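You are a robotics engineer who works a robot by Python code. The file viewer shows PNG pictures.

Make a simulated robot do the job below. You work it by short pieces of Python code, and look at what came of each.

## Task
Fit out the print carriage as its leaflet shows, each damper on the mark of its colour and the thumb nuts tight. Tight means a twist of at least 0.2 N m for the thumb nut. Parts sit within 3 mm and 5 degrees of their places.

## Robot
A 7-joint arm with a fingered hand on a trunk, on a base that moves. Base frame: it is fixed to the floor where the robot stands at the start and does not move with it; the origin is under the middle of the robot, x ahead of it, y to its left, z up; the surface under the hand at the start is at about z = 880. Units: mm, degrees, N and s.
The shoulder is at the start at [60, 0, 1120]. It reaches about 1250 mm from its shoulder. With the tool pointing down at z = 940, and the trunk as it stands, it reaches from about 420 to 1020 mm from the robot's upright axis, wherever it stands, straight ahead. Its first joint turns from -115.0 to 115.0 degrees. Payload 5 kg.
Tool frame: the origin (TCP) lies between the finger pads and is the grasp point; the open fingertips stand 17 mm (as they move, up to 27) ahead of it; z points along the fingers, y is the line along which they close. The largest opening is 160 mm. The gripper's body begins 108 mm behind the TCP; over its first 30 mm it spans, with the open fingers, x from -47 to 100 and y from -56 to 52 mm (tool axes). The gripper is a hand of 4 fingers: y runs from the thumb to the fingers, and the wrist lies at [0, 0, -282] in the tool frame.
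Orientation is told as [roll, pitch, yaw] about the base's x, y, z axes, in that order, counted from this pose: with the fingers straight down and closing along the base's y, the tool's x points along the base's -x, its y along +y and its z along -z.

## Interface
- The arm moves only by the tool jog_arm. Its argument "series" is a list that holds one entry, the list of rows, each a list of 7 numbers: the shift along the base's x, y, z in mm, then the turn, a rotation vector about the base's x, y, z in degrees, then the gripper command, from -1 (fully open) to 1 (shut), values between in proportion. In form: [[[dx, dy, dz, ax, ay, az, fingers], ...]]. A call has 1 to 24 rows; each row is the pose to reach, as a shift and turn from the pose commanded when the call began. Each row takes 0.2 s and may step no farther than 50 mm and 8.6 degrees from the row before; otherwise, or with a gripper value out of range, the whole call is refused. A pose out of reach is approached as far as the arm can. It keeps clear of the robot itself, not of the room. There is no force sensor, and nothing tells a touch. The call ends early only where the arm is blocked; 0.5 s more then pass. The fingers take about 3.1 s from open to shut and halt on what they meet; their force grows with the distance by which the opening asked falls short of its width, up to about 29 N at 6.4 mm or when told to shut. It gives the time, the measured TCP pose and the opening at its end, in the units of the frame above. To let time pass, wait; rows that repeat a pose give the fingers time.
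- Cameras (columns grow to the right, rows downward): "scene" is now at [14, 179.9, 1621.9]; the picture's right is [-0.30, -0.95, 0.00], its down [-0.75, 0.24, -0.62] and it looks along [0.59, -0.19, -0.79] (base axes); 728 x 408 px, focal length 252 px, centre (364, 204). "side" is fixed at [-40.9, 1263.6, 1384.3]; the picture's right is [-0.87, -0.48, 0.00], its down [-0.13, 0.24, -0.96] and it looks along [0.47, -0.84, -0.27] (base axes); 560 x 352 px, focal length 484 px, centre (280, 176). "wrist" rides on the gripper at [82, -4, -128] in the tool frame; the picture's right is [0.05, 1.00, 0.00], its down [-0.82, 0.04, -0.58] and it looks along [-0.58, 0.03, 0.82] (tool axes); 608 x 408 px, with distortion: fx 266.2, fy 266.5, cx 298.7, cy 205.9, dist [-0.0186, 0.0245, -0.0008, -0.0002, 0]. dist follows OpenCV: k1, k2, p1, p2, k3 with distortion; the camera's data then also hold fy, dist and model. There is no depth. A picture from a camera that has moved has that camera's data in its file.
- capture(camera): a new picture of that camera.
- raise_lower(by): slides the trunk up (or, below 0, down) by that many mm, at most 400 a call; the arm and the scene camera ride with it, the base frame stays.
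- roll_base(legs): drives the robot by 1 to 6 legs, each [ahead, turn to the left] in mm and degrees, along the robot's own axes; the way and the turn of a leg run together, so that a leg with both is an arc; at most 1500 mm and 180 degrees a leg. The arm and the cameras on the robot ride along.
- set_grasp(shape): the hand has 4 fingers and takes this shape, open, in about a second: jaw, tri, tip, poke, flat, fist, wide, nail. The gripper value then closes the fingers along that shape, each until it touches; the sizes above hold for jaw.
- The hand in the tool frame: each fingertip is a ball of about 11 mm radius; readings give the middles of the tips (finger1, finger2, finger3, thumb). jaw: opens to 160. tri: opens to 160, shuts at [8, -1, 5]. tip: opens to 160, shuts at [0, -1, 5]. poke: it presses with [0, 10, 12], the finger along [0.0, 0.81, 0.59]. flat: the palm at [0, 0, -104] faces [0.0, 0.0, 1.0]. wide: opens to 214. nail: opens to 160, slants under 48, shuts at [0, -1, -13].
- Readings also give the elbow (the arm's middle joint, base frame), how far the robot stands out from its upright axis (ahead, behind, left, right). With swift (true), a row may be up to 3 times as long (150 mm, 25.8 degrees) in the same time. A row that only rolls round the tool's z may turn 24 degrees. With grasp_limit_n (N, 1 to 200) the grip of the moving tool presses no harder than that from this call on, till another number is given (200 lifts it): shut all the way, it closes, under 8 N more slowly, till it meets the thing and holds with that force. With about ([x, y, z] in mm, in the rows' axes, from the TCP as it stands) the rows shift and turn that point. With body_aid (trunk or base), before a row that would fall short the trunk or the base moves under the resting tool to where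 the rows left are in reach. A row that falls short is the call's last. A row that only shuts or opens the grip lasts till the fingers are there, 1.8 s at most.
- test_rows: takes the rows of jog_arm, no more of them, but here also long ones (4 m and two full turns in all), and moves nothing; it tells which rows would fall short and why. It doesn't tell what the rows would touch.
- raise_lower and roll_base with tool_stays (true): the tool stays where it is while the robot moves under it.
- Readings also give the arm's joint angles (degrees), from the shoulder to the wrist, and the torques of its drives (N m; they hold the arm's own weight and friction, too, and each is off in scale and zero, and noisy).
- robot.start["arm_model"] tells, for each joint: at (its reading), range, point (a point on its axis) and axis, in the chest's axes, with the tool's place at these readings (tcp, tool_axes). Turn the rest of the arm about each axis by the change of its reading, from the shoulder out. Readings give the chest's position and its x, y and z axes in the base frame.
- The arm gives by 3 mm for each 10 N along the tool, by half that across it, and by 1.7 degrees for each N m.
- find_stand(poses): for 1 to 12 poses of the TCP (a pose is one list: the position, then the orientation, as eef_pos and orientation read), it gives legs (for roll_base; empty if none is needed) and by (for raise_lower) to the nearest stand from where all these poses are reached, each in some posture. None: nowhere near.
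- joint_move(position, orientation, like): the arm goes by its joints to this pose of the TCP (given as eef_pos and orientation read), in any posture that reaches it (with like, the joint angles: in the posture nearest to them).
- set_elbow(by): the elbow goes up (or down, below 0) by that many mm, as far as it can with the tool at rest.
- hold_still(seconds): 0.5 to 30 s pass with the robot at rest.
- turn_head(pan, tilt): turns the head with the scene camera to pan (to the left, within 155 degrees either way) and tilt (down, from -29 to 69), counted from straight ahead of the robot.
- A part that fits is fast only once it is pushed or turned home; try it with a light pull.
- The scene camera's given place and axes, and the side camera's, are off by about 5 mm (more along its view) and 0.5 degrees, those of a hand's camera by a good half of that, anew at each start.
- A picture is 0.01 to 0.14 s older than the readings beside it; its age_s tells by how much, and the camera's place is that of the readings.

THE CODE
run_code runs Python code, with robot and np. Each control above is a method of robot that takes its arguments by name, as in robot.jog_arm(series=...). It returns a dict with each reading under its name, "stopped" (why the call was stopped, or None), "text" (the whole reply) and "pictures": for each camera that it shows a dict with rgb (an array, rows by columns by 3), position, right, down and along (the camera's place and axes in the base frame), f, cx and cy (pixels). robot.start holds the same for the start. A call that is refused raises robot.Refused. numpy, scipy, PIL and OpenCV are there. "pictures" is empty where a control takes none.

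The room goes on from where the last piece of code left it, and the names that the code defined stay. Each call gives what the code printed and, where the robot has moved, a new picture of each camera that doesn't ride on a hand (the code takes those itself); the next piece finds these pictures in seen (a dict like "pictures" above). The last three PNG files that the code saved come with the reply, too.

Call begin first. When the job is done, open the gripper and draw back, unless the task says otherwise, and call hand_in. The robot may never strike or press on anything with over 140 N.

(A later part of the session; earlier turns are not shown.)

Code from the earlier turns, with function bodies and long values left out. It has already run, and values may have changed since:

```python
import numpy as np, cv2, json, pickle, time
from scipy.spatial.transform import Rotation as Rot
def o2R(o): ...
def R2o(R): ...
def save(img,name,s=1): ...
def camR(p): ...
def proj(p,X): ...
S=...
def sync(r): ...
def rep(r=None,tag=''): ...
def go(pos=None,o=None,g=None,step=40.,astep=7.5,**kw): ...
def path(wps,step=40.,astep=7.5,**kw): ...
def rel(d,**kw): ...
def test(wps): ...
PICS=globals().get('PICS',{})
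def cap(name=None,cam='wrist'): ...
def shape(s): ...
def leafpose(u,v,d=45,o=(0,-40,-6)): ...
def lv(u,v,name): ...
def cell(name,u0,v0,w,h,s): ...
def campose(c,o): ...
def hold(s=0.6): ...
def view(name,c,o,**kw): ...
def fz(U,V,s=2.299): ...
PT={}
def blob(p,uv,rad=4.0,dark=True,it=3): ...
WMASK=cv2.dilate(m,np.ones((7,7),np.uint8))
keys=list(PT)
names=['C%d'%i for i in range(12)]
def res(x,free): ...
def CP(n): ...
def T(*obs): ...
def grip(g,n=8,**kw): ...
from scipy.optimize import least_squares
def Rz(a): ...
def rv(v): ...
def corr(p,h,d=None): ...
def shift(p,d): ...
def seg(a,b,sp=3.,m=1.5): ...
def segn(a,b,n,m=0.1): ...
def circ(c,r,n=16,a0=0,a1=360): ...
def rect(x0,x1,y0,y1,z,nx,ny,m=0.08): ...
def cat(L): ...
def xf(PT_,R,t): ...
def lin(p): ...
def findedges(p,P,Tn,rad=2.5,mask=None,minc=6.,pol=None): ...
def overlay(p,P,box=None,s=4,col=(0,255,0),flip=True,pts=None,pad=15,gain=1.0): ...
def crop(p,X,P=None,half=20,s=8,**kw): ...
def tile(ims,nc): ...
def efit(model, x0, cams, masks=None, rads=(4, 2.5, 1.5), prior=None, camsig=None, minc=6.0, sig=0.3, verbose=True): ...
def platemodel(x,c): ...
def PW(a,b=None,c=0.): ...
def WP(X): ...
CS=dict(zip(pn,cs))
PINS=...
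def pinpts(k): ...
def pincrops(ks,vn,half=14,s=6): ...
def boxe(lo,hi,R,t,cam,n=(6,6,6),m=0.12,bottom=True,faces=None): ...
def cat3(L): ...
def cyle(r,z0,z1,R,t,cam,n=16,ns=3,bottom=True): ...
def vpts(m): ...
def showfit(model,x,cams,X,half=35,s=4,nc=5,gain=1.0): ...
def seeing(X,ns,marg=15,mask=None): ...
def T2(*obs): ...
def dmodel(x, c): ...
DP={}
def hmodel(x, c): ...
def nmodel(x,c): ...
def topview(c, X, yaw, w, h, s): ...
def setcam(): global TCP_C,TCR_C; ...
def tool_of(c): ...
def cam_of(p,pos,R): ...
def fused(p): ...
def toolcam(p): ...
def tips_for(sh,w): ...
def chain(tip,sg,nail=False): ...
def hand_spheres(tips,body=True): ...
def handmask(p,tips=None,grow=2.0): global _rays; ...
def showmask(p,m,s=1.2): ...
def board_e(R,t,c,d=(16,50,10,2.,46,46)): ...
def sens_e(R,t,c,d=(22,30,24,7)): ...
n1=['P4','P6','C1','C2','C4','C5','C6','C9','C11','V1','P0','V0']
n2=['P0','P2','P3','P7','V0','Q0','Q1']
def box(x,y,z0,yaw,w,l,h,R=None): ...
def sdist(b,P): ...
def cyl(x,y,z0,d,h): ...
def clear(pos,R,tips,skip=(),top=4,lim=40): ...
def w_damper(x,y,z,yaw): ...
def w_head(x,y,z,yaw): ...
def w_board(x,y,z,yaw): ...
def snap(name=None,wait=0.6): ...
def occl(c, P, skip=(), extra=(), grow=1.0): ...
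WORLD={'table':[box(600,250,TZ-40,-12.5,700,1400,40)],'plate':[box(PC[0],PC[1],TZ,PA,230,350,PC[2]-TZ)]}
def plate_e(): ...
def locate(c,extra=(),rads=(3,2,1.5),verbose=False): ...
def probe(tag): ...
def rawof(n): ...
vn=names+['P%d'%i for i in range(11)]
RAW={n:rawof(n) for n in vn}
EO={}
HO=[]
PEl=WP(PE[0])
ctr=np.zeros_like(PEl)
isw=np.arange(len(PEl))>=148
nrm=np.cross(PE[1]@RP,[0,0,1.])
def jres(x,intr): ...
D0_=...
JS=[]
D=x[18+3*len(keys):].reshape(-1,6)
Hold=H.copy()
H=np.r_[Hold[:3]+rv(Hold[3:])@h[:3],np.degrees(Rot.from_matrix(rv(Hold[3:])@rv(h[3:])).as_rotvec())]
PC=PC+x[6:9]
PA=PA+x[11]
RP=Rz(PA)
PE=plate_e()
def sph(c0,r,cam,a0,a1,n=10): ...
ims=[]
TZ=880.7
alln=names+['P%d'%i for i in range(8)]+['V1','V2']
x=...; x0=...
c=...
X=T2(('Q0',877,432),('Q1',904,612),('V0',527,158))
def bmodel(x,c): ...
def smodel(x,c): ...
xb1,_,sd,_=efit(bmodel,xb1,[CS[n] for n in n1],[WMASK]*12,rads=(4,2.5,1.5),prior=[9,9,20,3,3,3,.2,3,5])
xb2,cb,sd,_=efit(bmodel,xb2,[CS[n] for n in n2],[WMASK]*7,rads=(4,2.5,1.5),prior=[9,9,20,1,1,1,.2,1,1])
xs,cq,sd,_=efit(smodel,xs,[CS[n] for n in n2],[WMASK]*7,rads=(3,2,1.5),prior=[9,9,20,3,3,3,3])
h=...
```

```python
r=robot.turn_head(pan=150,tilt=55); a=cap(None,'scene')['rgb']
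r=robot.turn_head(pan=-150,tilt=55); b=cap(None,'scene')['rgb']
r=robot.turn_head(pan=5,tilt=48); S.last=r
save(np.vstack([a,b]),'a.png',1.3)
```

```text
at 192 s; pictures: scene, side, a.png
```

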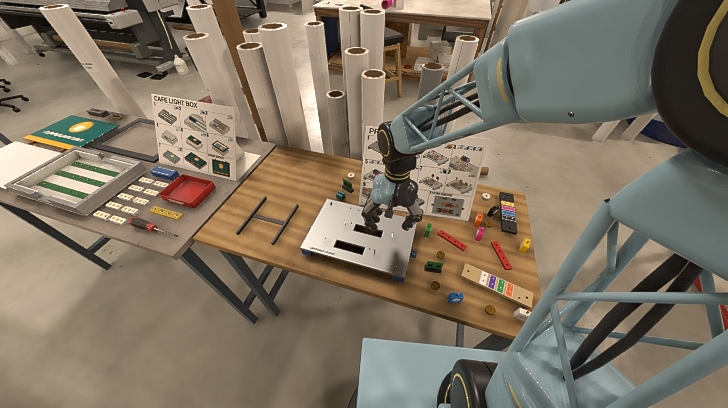

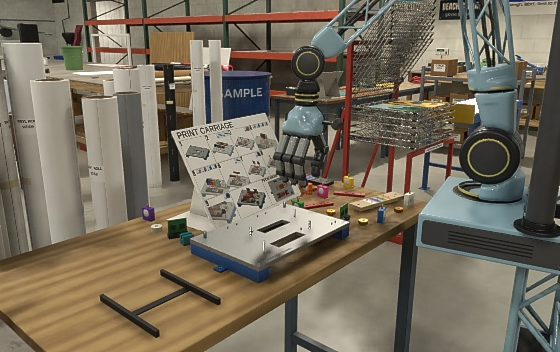

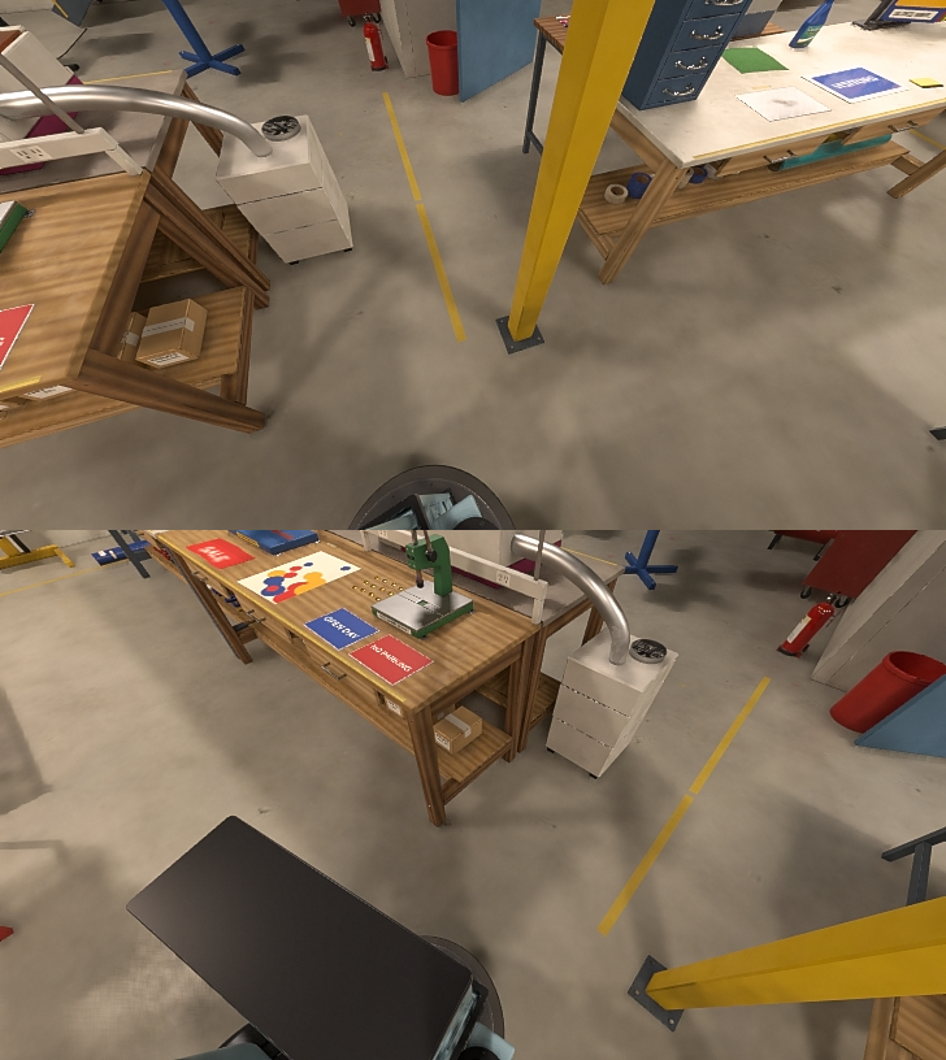

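```python
go([560,100,1080],[0,0,-30])
r=robot.roll_base(legs=[[-140,0]]); sync(r); rep(); print(r['robot x, y, heading'])
r=robot.turn_head(pan=-3,tilt=47); S.last=r
h7=r'''
def resync(c):
    S.pos,S.R=tool_of(c)
def wg(w): return float(np.clip(1-w/80.,-1,1))
def pose6(x,R,t): return rv(x[3:6])@R,t+x[:3]
def head_e(R,t,c,marks=True):
    A=boxe([-25,-100,0],[25,100,12],R,t,c,(8,30,2),m=0.05); L=[A]
    for y in (-37.5,-12.5,12.5,37.5):
        q=cat(rect(-22,22,y-8,y+8,12.1,7,3,0.12)); L.append(xf(q,R,t)+(np.full(len(q[0]),marks),))
    for y in (-85,85): L.append(xf(circ([0,y,12],3.7,12),R,t))
    return cat3(L)
def fitpose(efun,R,t,cams,prior,rads=(4,2.5,1.5),skip=(),verbose=True,minc=6.,extra=()):
    hid=[None]*len(cams)
    def model(x,c):
        m=efun(*pose6(x,R,t),c); return m
    if skip is not None:
        H_={id(c['rgb']):occl(c,efun(R,t,c)[0],skip=tuple(skip)+('table','plate'),extra=extra) for c in cams}
        def model(x,c):
            m=efun(*pose6(x,R,t),c); return m[0],m[1],m[2]&~H_[id(c['rgb'])]
    x,_,sd,E=efit(model,np.zeros(6),cams,[c['mask'] for c in cams],rads=rads,prior=prior,verbose=verbose,minc=minc)
    R2,t2=pose6(x,R,t)
    if verbose: print('  d',x,'sd',sd)
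    global LASTFIT; LASTFIT=[(c,model(x,c)[0][e[2]]) for c,e in zip(cams,E)]
    return R2,t2
def showlast(s=4,i=0,pad=25,gain=1.2,**kw): return overlay(LASTFIT[i][0],LASTFIT[i][1],s=s,pad=pad,gain=gain,**kw)
def yawof(R): return float(np.degrees(np.arctan2(R[1,0],R[0,0])))
def tiltof(R): return np.degrees([-R[1,2],R[0,2]])
FLAT=[6,6,.3,.01,.01,6]
def turn_to(pos,yaw0,yaw1,tilt=(0,0),**kw):
    # moves with the yaw going the named way round
    n=int(max(1,np.ceil(abs(yaw1-yaw0)/90))); p0=S.pos.copy(); pos=np.array(pos,float)
    return path([(p0+(pos-p0)*i/n,[tilt[0],tilt[1],yaw0+(yaw1-yaw0)*i/n]) for i in range(1,n+1)],**kw)
def curyaw():
    # unwrapped tool yaw from the joint readings
    y=R2o(S.R)[2]; q=S.last['joint angles']; az=np.degrees(np.arctan2(S.pos[1]-S.last['chest position'][1],S.pos[0]-S.last['chest position'][0]-60))
    e=az-(q[6]+89); return y+360*np.round((e-y)/360)
def travel(pos,yaw,z=1010,**kw):
    pos=np.array(pos,float); z=max(z,pos[2])
    if S.pos[2]<z-1:
        r=go([S.pos[0],S.pos[1],z],step=25)
        if r['stopped']: return r
    r=turn_to([pos[0],pos[1],z],curyaw(),yaw,**kw)
    if r['stopped'] or z-pos[2]<0.01: return r
    return go(pos,step=25)
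'''
open('h7.py','w').write(h7); exec(h7)
b=WORLD['tan'][0]; grip(wg(68),3)
travel([b['t'][0],b['t'][1],945],b['yaw']+90,z=1030); rep()
c=snap(); print(tool_of(c)[0]-S.pos,R2o(tool_of(c)[1])); resync(c)
Rt,tt=fitpose(head_e,b['R'],b['t'],[c],[6,6,2,.01,.01,6],skip=['tan']); print(tt,yawof(Rt))
save(showlast(3,box=[0,0,608,408])[:, :],'a.png',0.8)
```

```text
t 194.3 pos [422.3, 99.9, 1080.0] ori [0.1, -0.1, -29.9] w 64.2 stop None q [5.4, 9.2, 18.3, 118.5, -3.7, 52.8, -45.3]
[-138.7, -0.0, 0.2]
 t 200.2 pos [386.8, -152.7, 944.4] ori [-0.2, 0.1, -113.9] w 67.0 stop None q [16.5, 17.8, -1.8, 127.7, 1.1, 34.7, 4.6]
[ 2.07  1.04 -0.39] [  -0.07    0.12 -113.84]
fit n [166] med [0.14]
  d [-0.1  -0.72 -0.38 -0.    0.   -0.13] sd [0.03 0.06 0.11 0.01 0.01 0.03]
[ 384.7  -154.33  886.92] 155.69137994701836
at 201 s; pictures: scene, side, a.png
```

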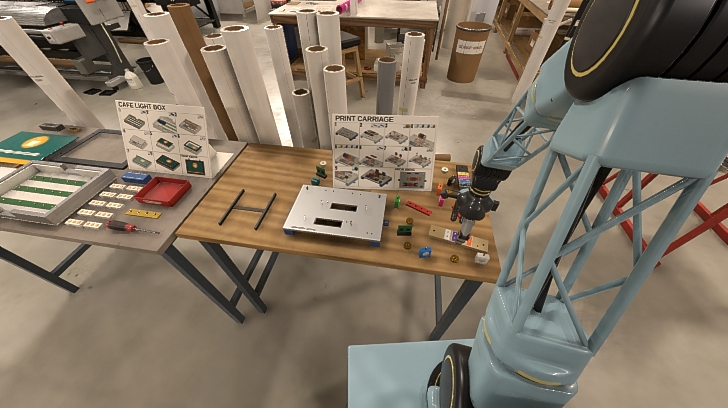

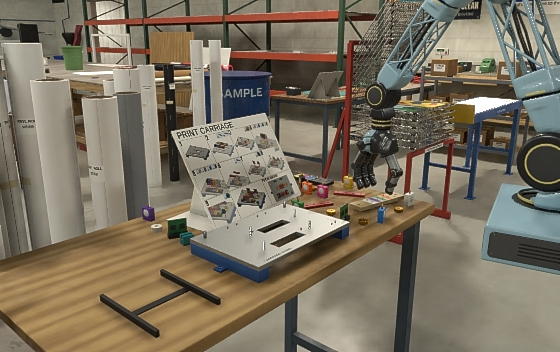

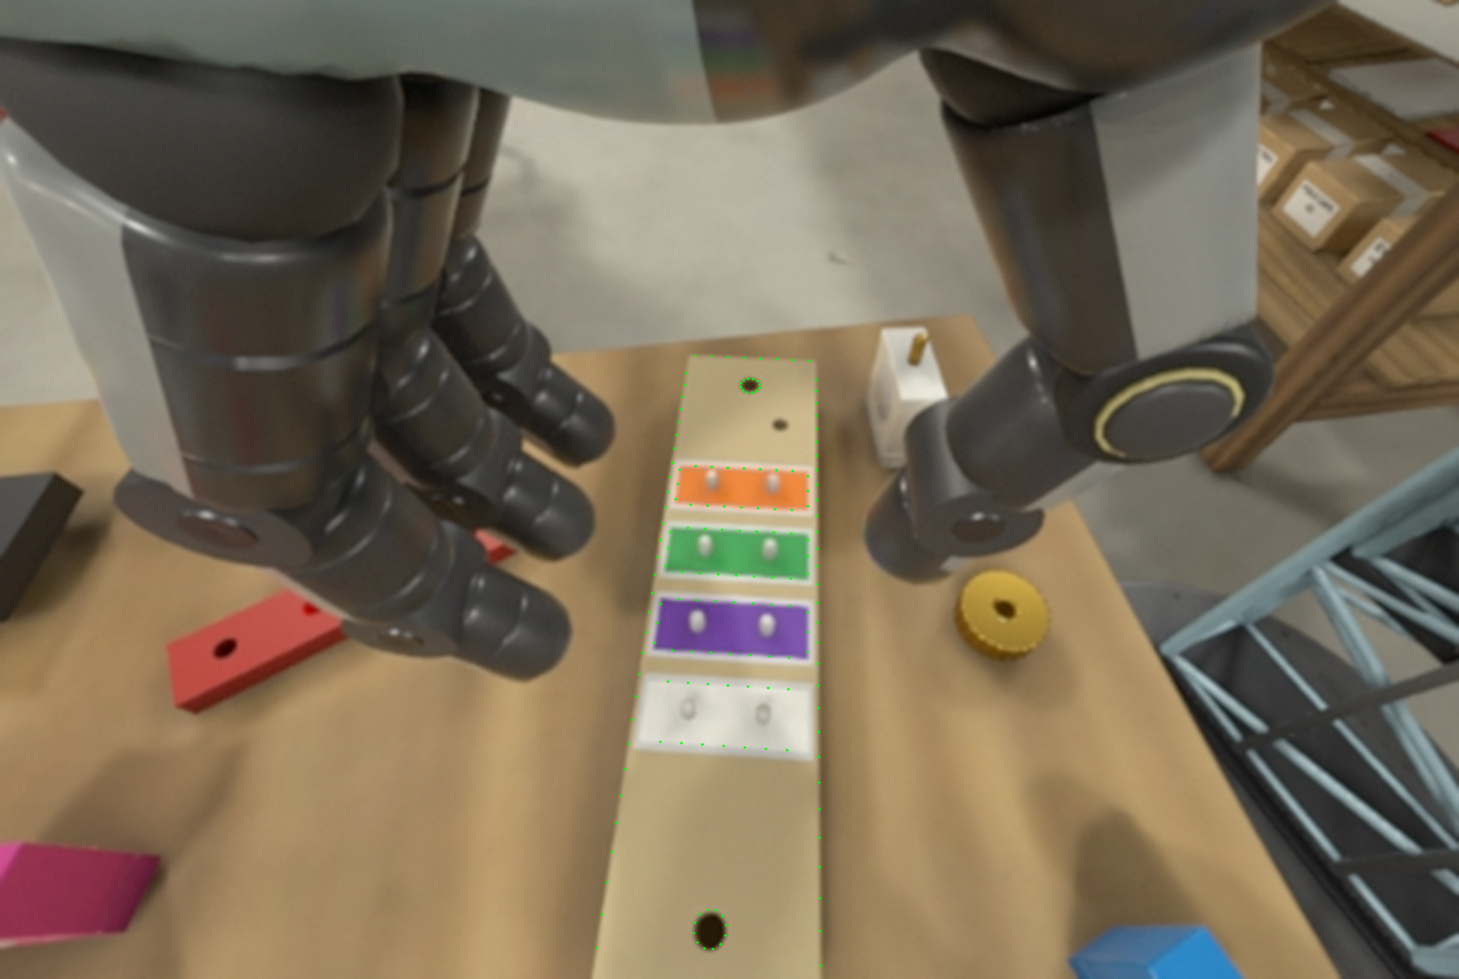

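```python
o=[0,0,yawof(Rt)+90]
go([tt[0],tt[1],925],o,step=15); r=go([tt[0],tt[1],tt[2]+12+1.7],o,step=8); c=snap(); rep()
R1,t1=fitpose(head_e,Rt,tt,[c],[6,6,2,.01,.01,6],skip=['tan']); pos,R=tool_of(c); print('part in tool',R.T@(t1-pos))
r=grip(wg(41),4,grasp_limit_n=25); rep(); print(r['fingertips'])
r=rel([0,0,25],step=6); c=snap(); rep(); print(r['fingertips'])
R1,t1=fitpose(head_e,R1,t1+[0,0,25],[c],[6,6,6,5,5,6],rads=(6,4,2.5,1.5),skip=['tan']); pos,R=tool_of(c); print('part in tool',R.T@(t1-pos),tiltof(R1),yawof(R1))
save(showlast(2.3,box=[0,0,608,408]),'a.png')
```

```text
t 203.4 pos [385.3, -155.4, 900.5] ori [-0.1, 0.1, -114.3] w 67.0 stop None q [17.0, 22.2, -1.8, 128.9, 1.6, 29.0, 4.2]
fit n [163] med [0.15]
  d [ 0.22  0.34  0.84 -0.    0.    0.05] sd [0.03 0.06 0.09 0.01 0.01 0.03]
part in tool [ 1.44 -0.57 13.67]
 t 205.4 pos [385.3, -155.3, 900.1] ori [-0.1, 0.1, -114.3] w 47.0 stop None q [17.0, 22.3, -1.8, 128.9, 1.6, 28.9, 4.2]
[[29.9, 32.9, 6.0], [0.3, 32.7, 6.5], [-29.3, 33.2, 5.8], [-0.2, -35.4, 3.2]]
 t 207.6 pos [383.8, -155.7, 925.7] ori [-0.1, 0.1, -114.3] w 47.0 stop None q [16.8, 19.5, -2.0, 128.5, 1.4, 32.1, 4.4]
[[29.9, 32.9, 6.0], [0.3, 32.7, 6.5], [-29.3, 33.2, 5.8], [-0.2, -35.4, 3.2]]
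fit n [141] med [0.21]
  d [-0.43 -0.24  0.16  0.12  0.74  0.15] sd [0.05 0.08 0.13 0.13 0.23 0.03]
part in tool [ 1.31  0.04 13.27] [0.12 0.74] 155.88810012703757
at 208 s; pictures: scene, side, a.png
```

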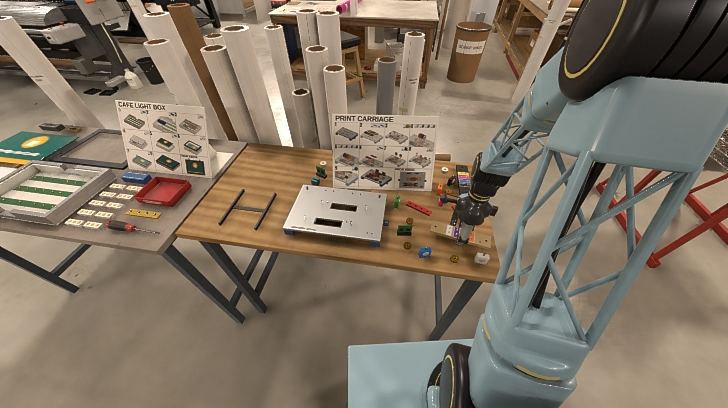

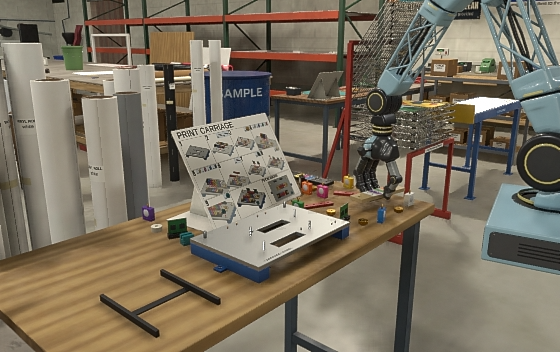

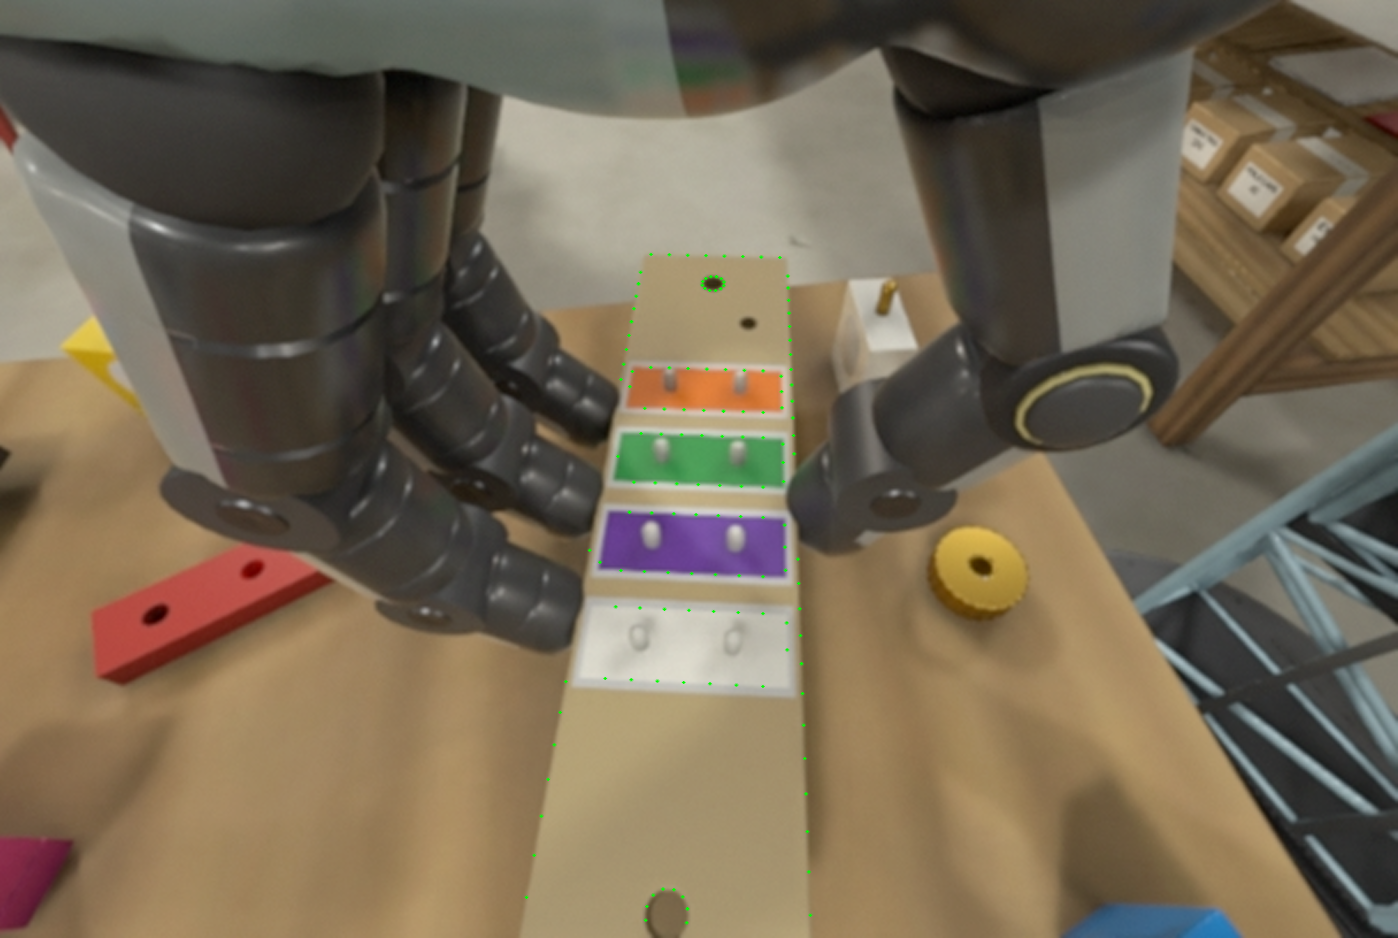

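```python
h8=r'''
class Held: pass
def grab(name,efun,R1,t1,c,occ):
    global HD
    HD=Held(); HD.name=name; HD.e=efun; pos,R=tool_of(c); HD.R=R.T@R1; HD.t=R.T@(t1-pos); HD.occ=occ; WORLD.pop(name,None)
def held_at(pos,R): return R@HD.R,pos+R@HD.t
def held_boxes(Rp,tp): return [dict(b,R=Rp@b['R'],t=tp+Rp@b['t']) for b in HD.occ]
def tool_for(Rp,tp):
    R=Rp@HD.R.T; return tp-R@HD.t,R
SEATED={}
def scene_e(c):
    L=[(PE[0],PE[1],~occl(c,PE[0],skip=('plate','table')))]
    for k,(ef,R,t) in SEATED.items():
        m=ef(R,t,c); L.append((m[0],m[1],m[2]&~occl(c,m[0],skip=('plate','table',k))))
    return cat3(L)
def locate(c,extra=(),rads=(3,2,1.5),verbose=False):
    m=scene_e(c); vis=m[2]&~occl(c,m[0],skip=tuple(WORLD),extra=extra,grow=2.)
    _,cc,_,E=efit(lambda x,c_:(m[0],m[1],vis),[0.],[c],[c['mask']],rads=rads,prior=[1],camsig=(1.0,0.06),verbose=verbose)
    cc[0]['used']=m[0][E[0][2]]; return cc[0]
def look(prior=(2,2,2,2,2,2),rads=(3,2,1.5),name=None,update=True,verbose=False,wait=0.6):
    c=snap(name,wait); Rp,tp=held_at(*tool_of(c)); c2=locate(c,extra=held_boxes(Rp,tp),verbose=verbose)
    pos,R=tool_of(c2); Rp,tp=held_at(pos,R)
    Rp,tp=fitpose(HD.e,Rp,tp,[c2],prior,rads=rads,skip=(),verbose=verbose)
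    if update: HD.R=R.T@Rp; HD.t=R.T@(tp-pos)
    global LC; LC=c2
    if name: PICS[name]=c2
    return Rp,tp,c2
def perr(Rp,tp,Rt,tt): return RP.T@(tp-tt),RP.T@np.degrees(Rot.from_matrix(Rp@Rt.T).as_rotvec())
def correct(Rp,tp,Rt,tt,c2,gain=1.0,rot=True,**kw):
    pos,R=tool_of(c2); dR=Rt@Rp.T if rot else np.eye(3); newpos=tt+dR@(pos-tp)
    return go(S.pos+gain*(newpos-pos),dR@S.R,**kw)
def servo(Rt,tt,tol=0.35,atol=0.35,n=6,step=8,**kw):
    for i in range(n+1):
        Rp,tp,c2=look(**kw); e,a=perr(Rp,tp,Rt,tt); print(' servo err',e,a,'inhand',HD.t)
        if (np.hypot(e[0],e[1])<tol and abs(e[2])<1 and abs(a).max()<atol) or i==n: break
        correct(Rp,tp,Rt,tt,c2,rot=abs(a).max()>atol*0.6,step=step)
    return Rp,tp,c2
def showlook(s=2.3,box=[0,0,608,408],gain=1.2):
    return overlay(LC,LASTFIT[0][1],box,s,pts=proj(LC,LC['used']),gain=gain)
'''
open('h8.py','w').write(h8); exec(h8)
grab('tan',head_e,R1,t1,c,w_head(0,0,0,0))
Tt=PW(17,-20,0)
pos,R=tool_for(RP,Tt+[0,0,50]); print(pos,R2o(R))
r=travel(pos,R2o(R)[2],z=1005,step=30,astep=6); rep()
Rp,tp,c2=servo(RP,Tt+[0,0,31],verbose=True)
save(showlook(),'a.png')
```

```text
[533.58 250.01 982.51] [ 0.59  0.25 77.6 ]
 t 218.0 pos [532.8, 250.1, 984.2] ori [-0.3, -0.2, 77.0] w 46.7 stop None q [7.4, 35.1, 40.4, 101.8, -27.9, 53.1, -122.2]
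fit n [45] med [0.13]
fit n [141] med [0.17]
  d [ 0.13 -0.21 -0.03 -0.23  0.55  0.04] sd [0.05 0.07 0.11 0.09 0.23 0.03]
 servo err [-1.08 -1.54 20.56] [ 0.02 -0.48 -0.46] inhand [ 1.48 -0.14 13.29]
fit n [50] med [0.13]
fit n [142] med [0.15]
  d [ 0.03 -0.03  0.05 -0.01 -0.06  0.01] sd [0.05 0.08 0.12 0.09 0.23 0.03]
 servo err [-0.11 -0.76  0.52] [-0.07  0.01  0.04] inhand [ 1.5  -0.18 13.25]
fit n [50] med [0.16]
fit n [142] med [0.16]
  d [-0.   -0.01  0.01  0.    0.02 -0.  ] sd [0.05 0.07 0.11 0.09 0.23 0.03]
 servo err [ 0.33  0.87 -0.7 ] [-0.08  0.07  0.03] inhand [ 1.51 -0.18 13.24]
fit n [50] med [0.1]
fit n [142] med [0.15]
  d [ 0.   -0.    0.   -0.01  0.   -0.  ] sd [0.05 0.08 0.11 0.09 0.23 0.03]
 servo err [ 0.33 -0.81 -0.05] [-0.09  0.04 -0.  ] inhand [ 1.51 -0.18 13.23]
fit n [50] med [0.1]
fit n [141] med [0.15]
  d [ 0.    0.01 -0.03  0.   -0.05  0.  ] sd [0.05 0.08 0.11 0.09 0.23 0.03]
 servo err [ 0.35 -0.76 -0.09] [-0.08 -0.02 -0.  ] inhand [ 1.5  -0.18 13.26]
fit n [50] med [0.13]
fit n [142] med [0.15]
  d [-0.    0.    0.01  0.   -0.01 -0.  ] sd [0.05 0.07 0.11 0.09 0.23 0.03]
 servo err [-0.68  0.37 -0.01] [-0.07 -0.04  0.04] inhand [ 1.5  -0.18 13.25]
fit n [50] med [0.1]
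fit n [143] med [0.14]
  d [-0.   -0.02  0.03 -0.01  0.02 -0.  ] sd [0.05 0.08 0.11 0.09 0.23 0.03]
 servo err [ 0.61 -0.28  0.22] [-0.1  -0.   -0.01] inhand [ 1.52 -0.18 13.22]
at 225 s; pictures: scene, side, a.png
```

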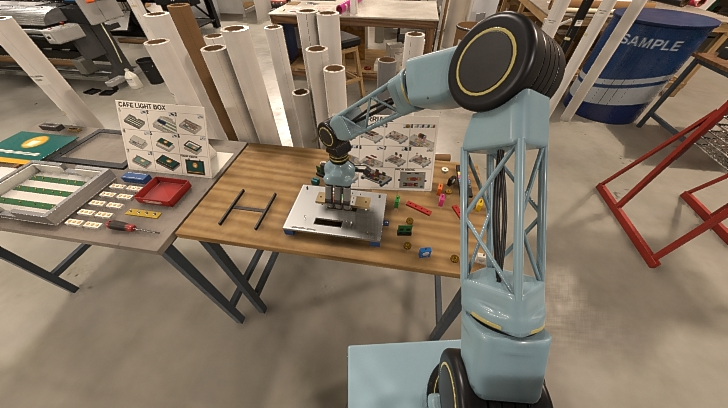

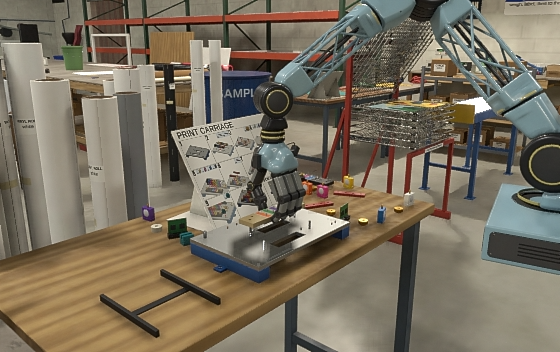

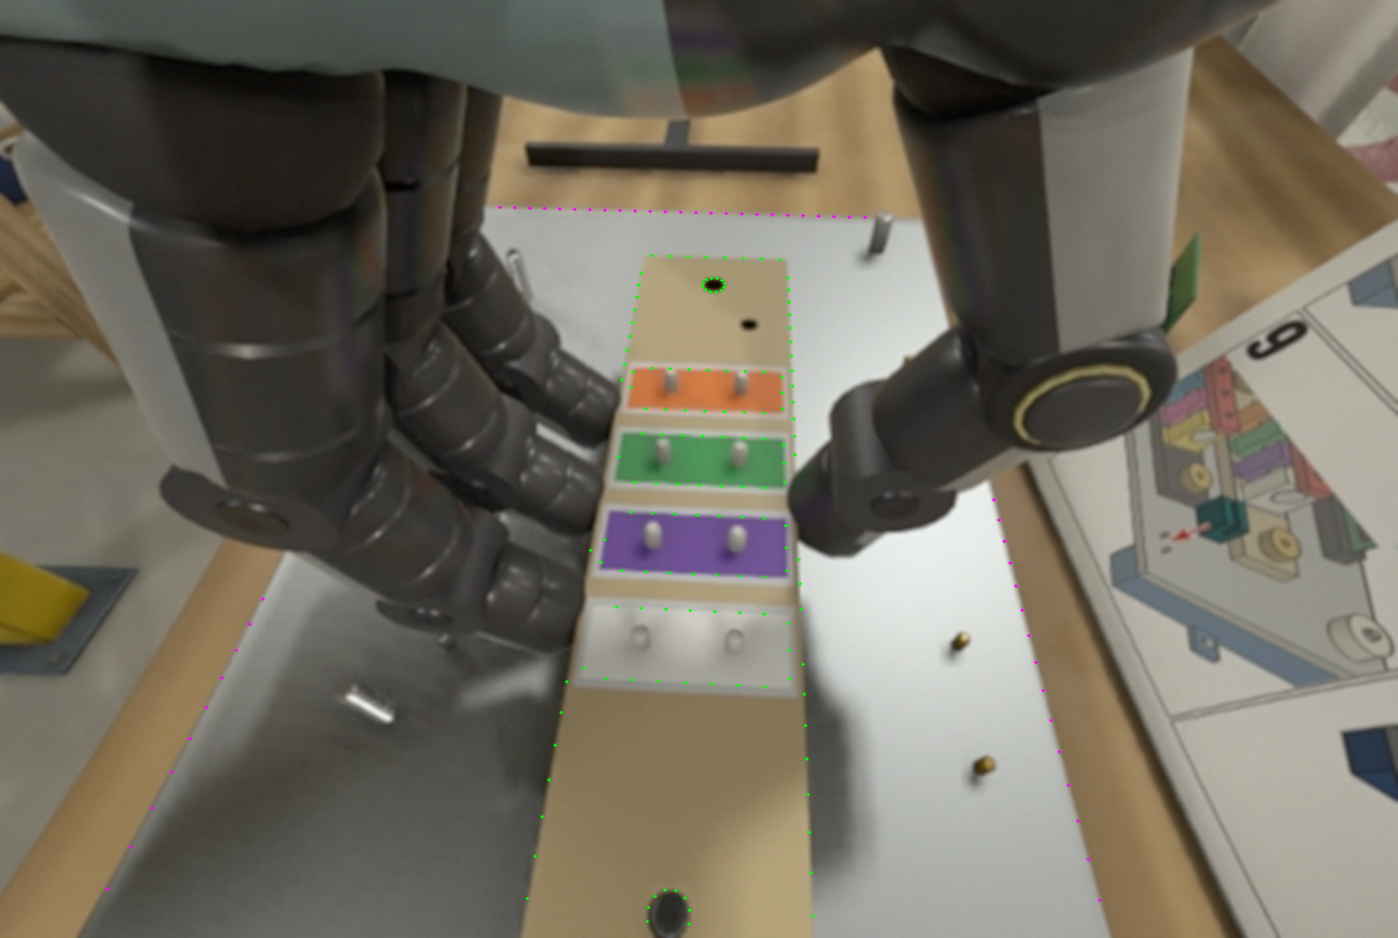

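```python
def pincheck(c,ks,half=16,s=7): return tile([crop(c,PW(PINS[k][0],PINS[k][1],PINS[k][3]/2),pinpts(k),half,s) for k in ks],6)
save(pincheck(LC,['b3','b4','postL','sKR','sKL','sTR']),'a.png')
ims=[]
for n in ['P0','P4','P5','P8','P10']: ims.append(pincheck(CS[n],['b3','b4','postL','sKR','sKL','sTR'],14,6))
save(np.vstack(ims),'b.png')
```

```text
at 225 s; pictures: a.png, b.png
```

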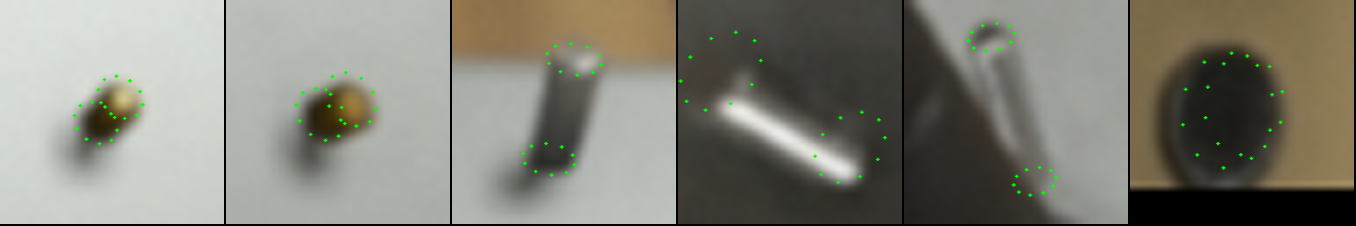

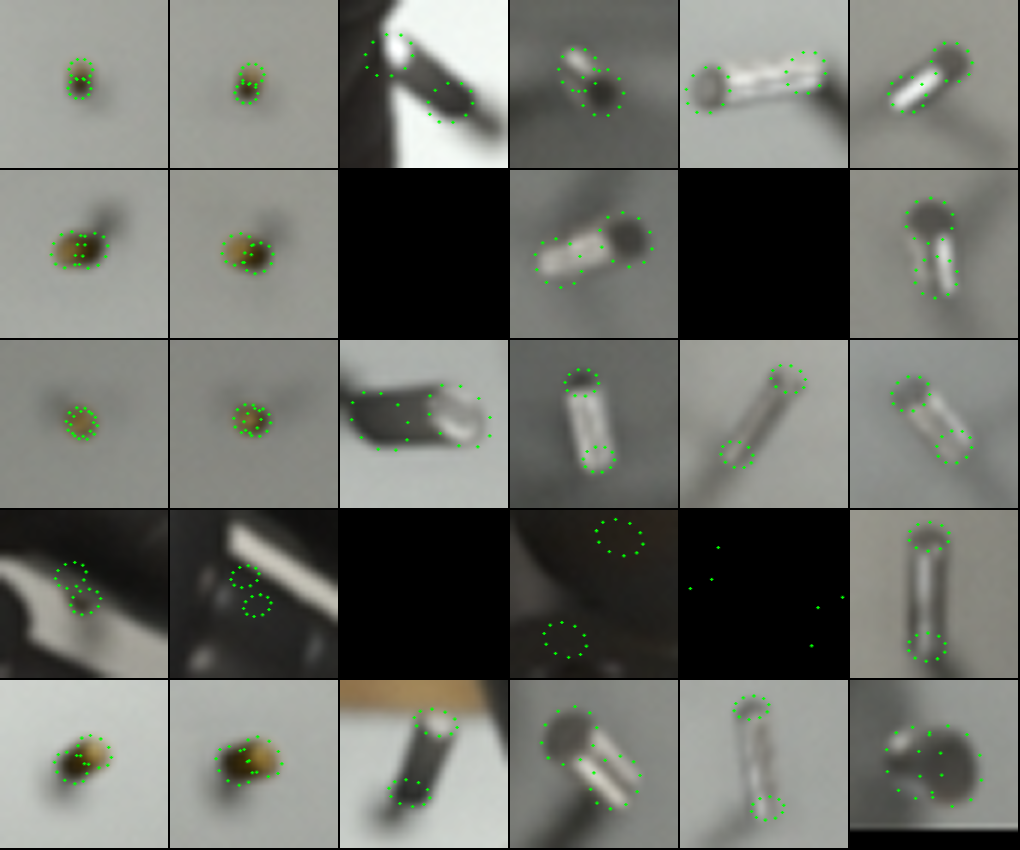

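```python
def stepdown(Rt,tt,hs,gain=0.6,step=3,**kw):
    Rp,tp=held_at(*tool_of(LC)); c2=LC
    for h_ in hs:
        e=tp-tt; tgt=tt+np.r_[e[:2]*(1-gain),h_]
        r=correct(Rp,tp,Rt,tgt,c2,rot=False,step=step); t0=HD.t.copy(); R0_=HD.R.copy()
        Rp,tp,c2=look(**kw); e,a=perr(Rp,tp,Rt,tt); sl=np.linalg.norm(HD.t-t0); da=np.degrees(Rot.from_matrix(HD.R@R0_.T).magnitude())
        print(' h',h_,'err',e,a,'slip %.2f %.2f'%(sl,da),'tool-cmd',tool_of(c2)[0]-S.pos,'tq',c2['tq'][[1,3,5]])
        if r['stopped'] or e[2]>h_+1.6 or sl>1.0 or da>1.5: print(' HALT'); break
    return Rp,tp,c2
Rp,tp,c2=stepdown(RP,Tt,[26,25,22,19,13,8])
save(showlook(),'a.png')
```

```text
h 26 err [ 0.77  0.4  26.18] [-0.11 -0.01  0.05] slip 0.05 0.04 tool-cmd [-0.62 -2.16  1.63] tq [-35.88 -12.62  -0.12]
 h 25 err [-0.12  0.1  25.37] [-0.09  0.01  0.08] slip 0.01 0.01 tool-cmd [-1.05 -2.13  1.98] tq [-35.82 -13.55  -0.2 ]
 h 22 err [-0.04  0.07 21.95] [-0.14 -0.03  0.04] slip 0.05 0.05 tool-cmd [-1.04 -2.04  1.94] tq [-36.32 -13.41  -0.39]
 h 19 err [ 0.16 -0.01 18.37] [-0.14 -0.02  0.08] slip 0.09 0.03 tool-cmd [-0.89 -2.08  1.24] tq [-35.85 -12.82  -0.34]
 h 13 err [-0.5   0.01 13.14] [-0.12 -0.1   0.02] slip 0.06 0.08 tool-cmd [-1.43 -1.98  1.42] tq [-36.16 -13.09  -0.27]
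 h 8 err [-0.05  0.16  8.34] [-0.09 -0.08 -0.14] slip 0.17 0.08 tool-cmd [-1.26 -1.95  1.89] tq [-35.8  -12.63  -0.25]
at 233 s; pictures: scene, side, a.png
```

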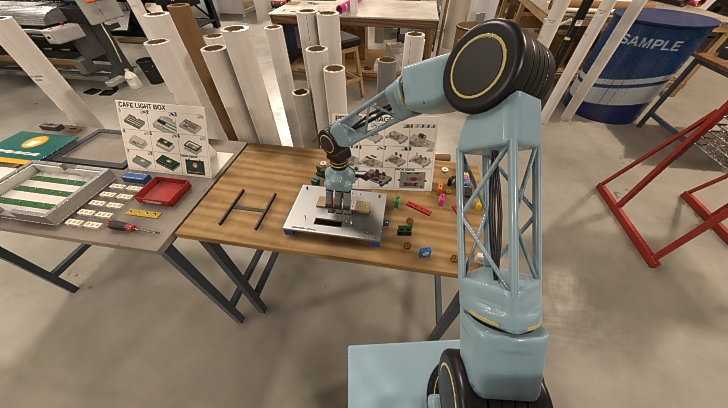

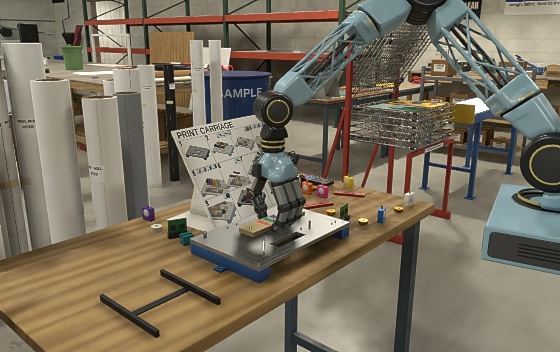

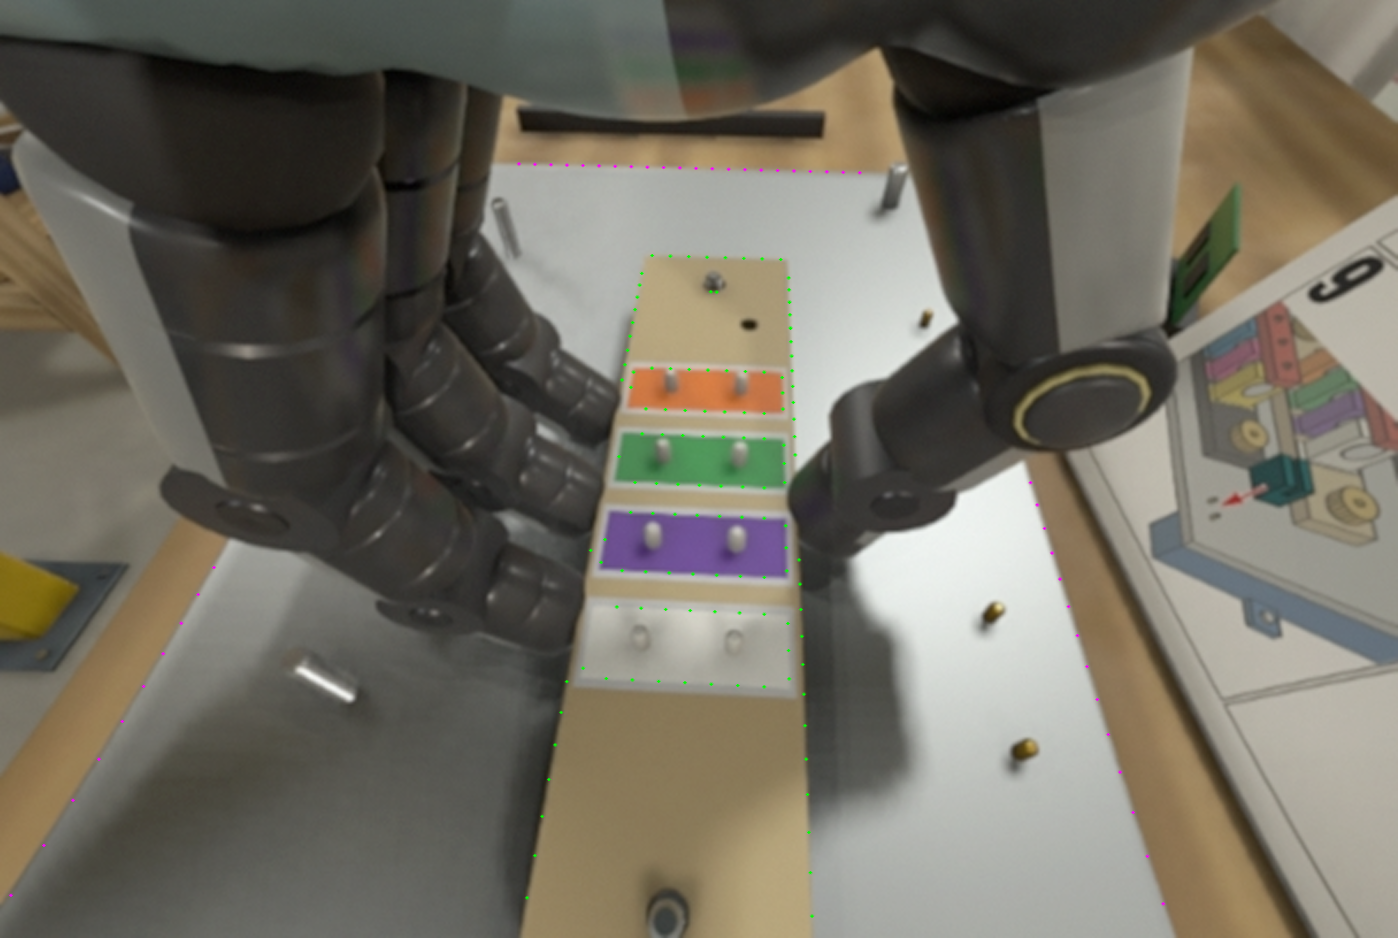

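```python
Rp,tp,c2=stepdown(RP,Tt,[5.5,4.2])
r=grip(wg(62),3); rel([0,0,25],step=8)
def check(efun,Rt,tt,occ,dz=0,prior=(3,3,5,3,3,3),rads=(5,3,2,1.5),name=None,skip=()):
    global LC
    c=snap(name); c2=locate(c,extra=[dict(b,R=Rt@b['R'],t=tt+Rt@b['t']) for b in occ]); LC=c2
    if name: PICS[name]=c2
    Rp,tp=fitpose(efun,Rt,tt+[0,0,dz],[c2],prior,rads=rads,skip=skip,verbose=False); print('check',*perr(Rp,tp,Rt,tt)); return Rp,tp
Rp,tp=check(head_e,RP,Tt,w_head(0,0,0,0),dz=1)
save(showlook(),'a.png')
```

```text
h 5.5 err [ 0.14 -0.44  6.19] [ 0.02 -0.03 -0.1 ] slip 0.05 0.12 tool-cmd [-1.17 -2.48  2.55] tq [-34.77 -12.09  -0.4 ]
 h 4.2 err [ 0.14 -0.27  6.08] [-0.06 -0.05 -0.11] slip 0.02 0.02 tool-cmd [-1.09 -2.59  4.42] tq [-31.96 -10.85  -0.53]
 HALT
check [-0.41 -0.26  0.79] [-0.11 -0.2  -0.16]
at 239 s; pictures: scene, side, a.png
```

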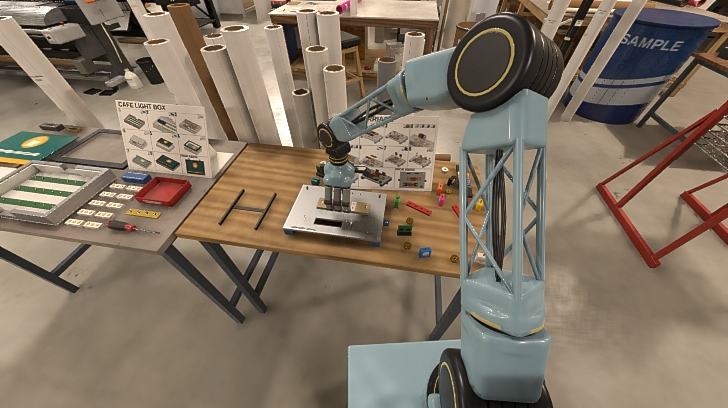

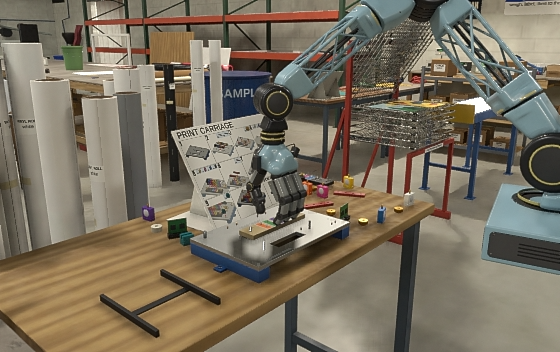

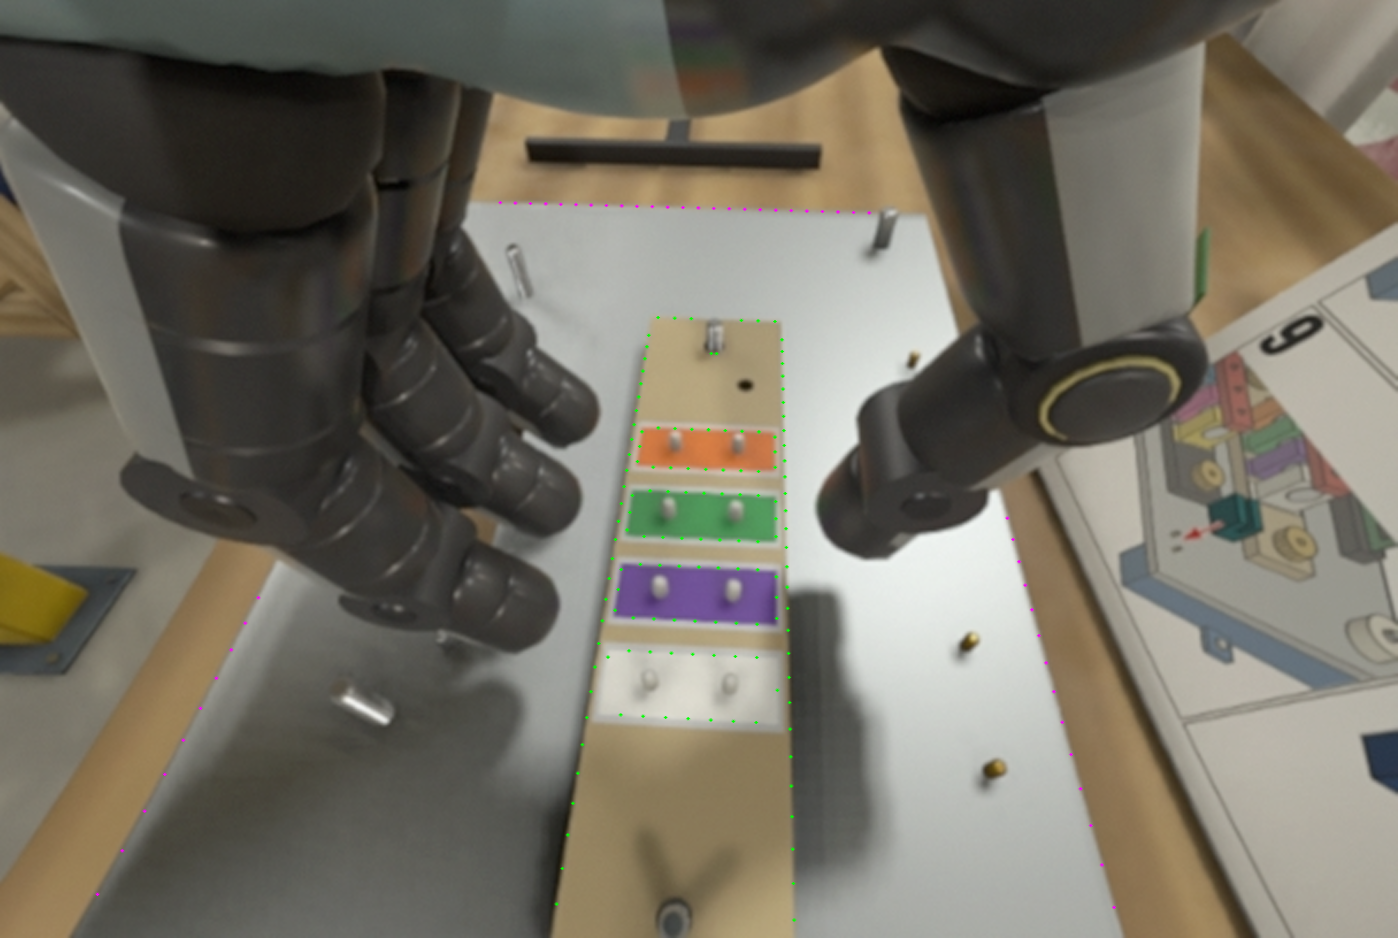

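```python
WORLD['tan']=w_head(*Tt,PA)
rel([0,0,15]); shape('tip'); grip(wg(5),3)
def press(P,yaw,depth=6,tipz=18.5,lift=22,off=(0,0),step=2.5,holdt=0.5):
    R=o2R([0,0,yaw]); pos=np.array(P,float)-R@[off[0],off[1],tipz]
    go(pos+[0,0,lift],R); go(pos+[0,0,4],step=8); c=snap(); p0=tool_of(c)[0]; tq0=c['tq']; S.pos=p0.copy()
    r=go(pos-[0,0,depth],step=step); hold(holdt); c=snap(wait=0); p1=tool_of(c)[0]
    print(' press: rest above target %.1f'%(p1[2]-pos[2]),'lag',p1-S.pos,'dtq',(c['tq']-tq0)[[1,3,5]],'tips',S.last['fingertips'][1],S.last['fingertips'][3],r['stopped'])
    go(pos+[0,0,lift],step=8); return c
print(clear(PW(17,-82,12+18.5),o2R([0,0,PA+90]),tips_for('tip',5),skip=['tan']))
c=press(PW(17,-82,12),PA+90); c=press(PW(17,42,12),PA+90)
go(PW(17,-20,50)); grip(wg(62),3)
Rp,tp=check(head_e,RP,Tt,w_head(0,0,0,0),dz=0.5)
save(showlook(),'a.png')
```

```text
[(12.2, 'pin_sTR', 1), (13.5, 'plate', 1), (31.8, 'pin_s1', 0), (32.0, 'pin_sKR', 2)]
 press: rest above target 1.8 lag [-0.19 -0.99  7.77] dtq [ 7.33  4.86 -0.37] tips [-1.3, 13.1, 6.0] [0.0, -14.4, 3.9] None
 press: rest above target 1.3 lag [1.45 0.55 7.3 ] dtq [8.84 6.55 1.03] tips [-0.1, 13.6, 6.0] [-0.6, -15.6, 3.9] None
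check [-0.16  0.25  0.39] [-0.07 -0.45 -0.21]
at 259 s; pictures: scene, side, a.png
```

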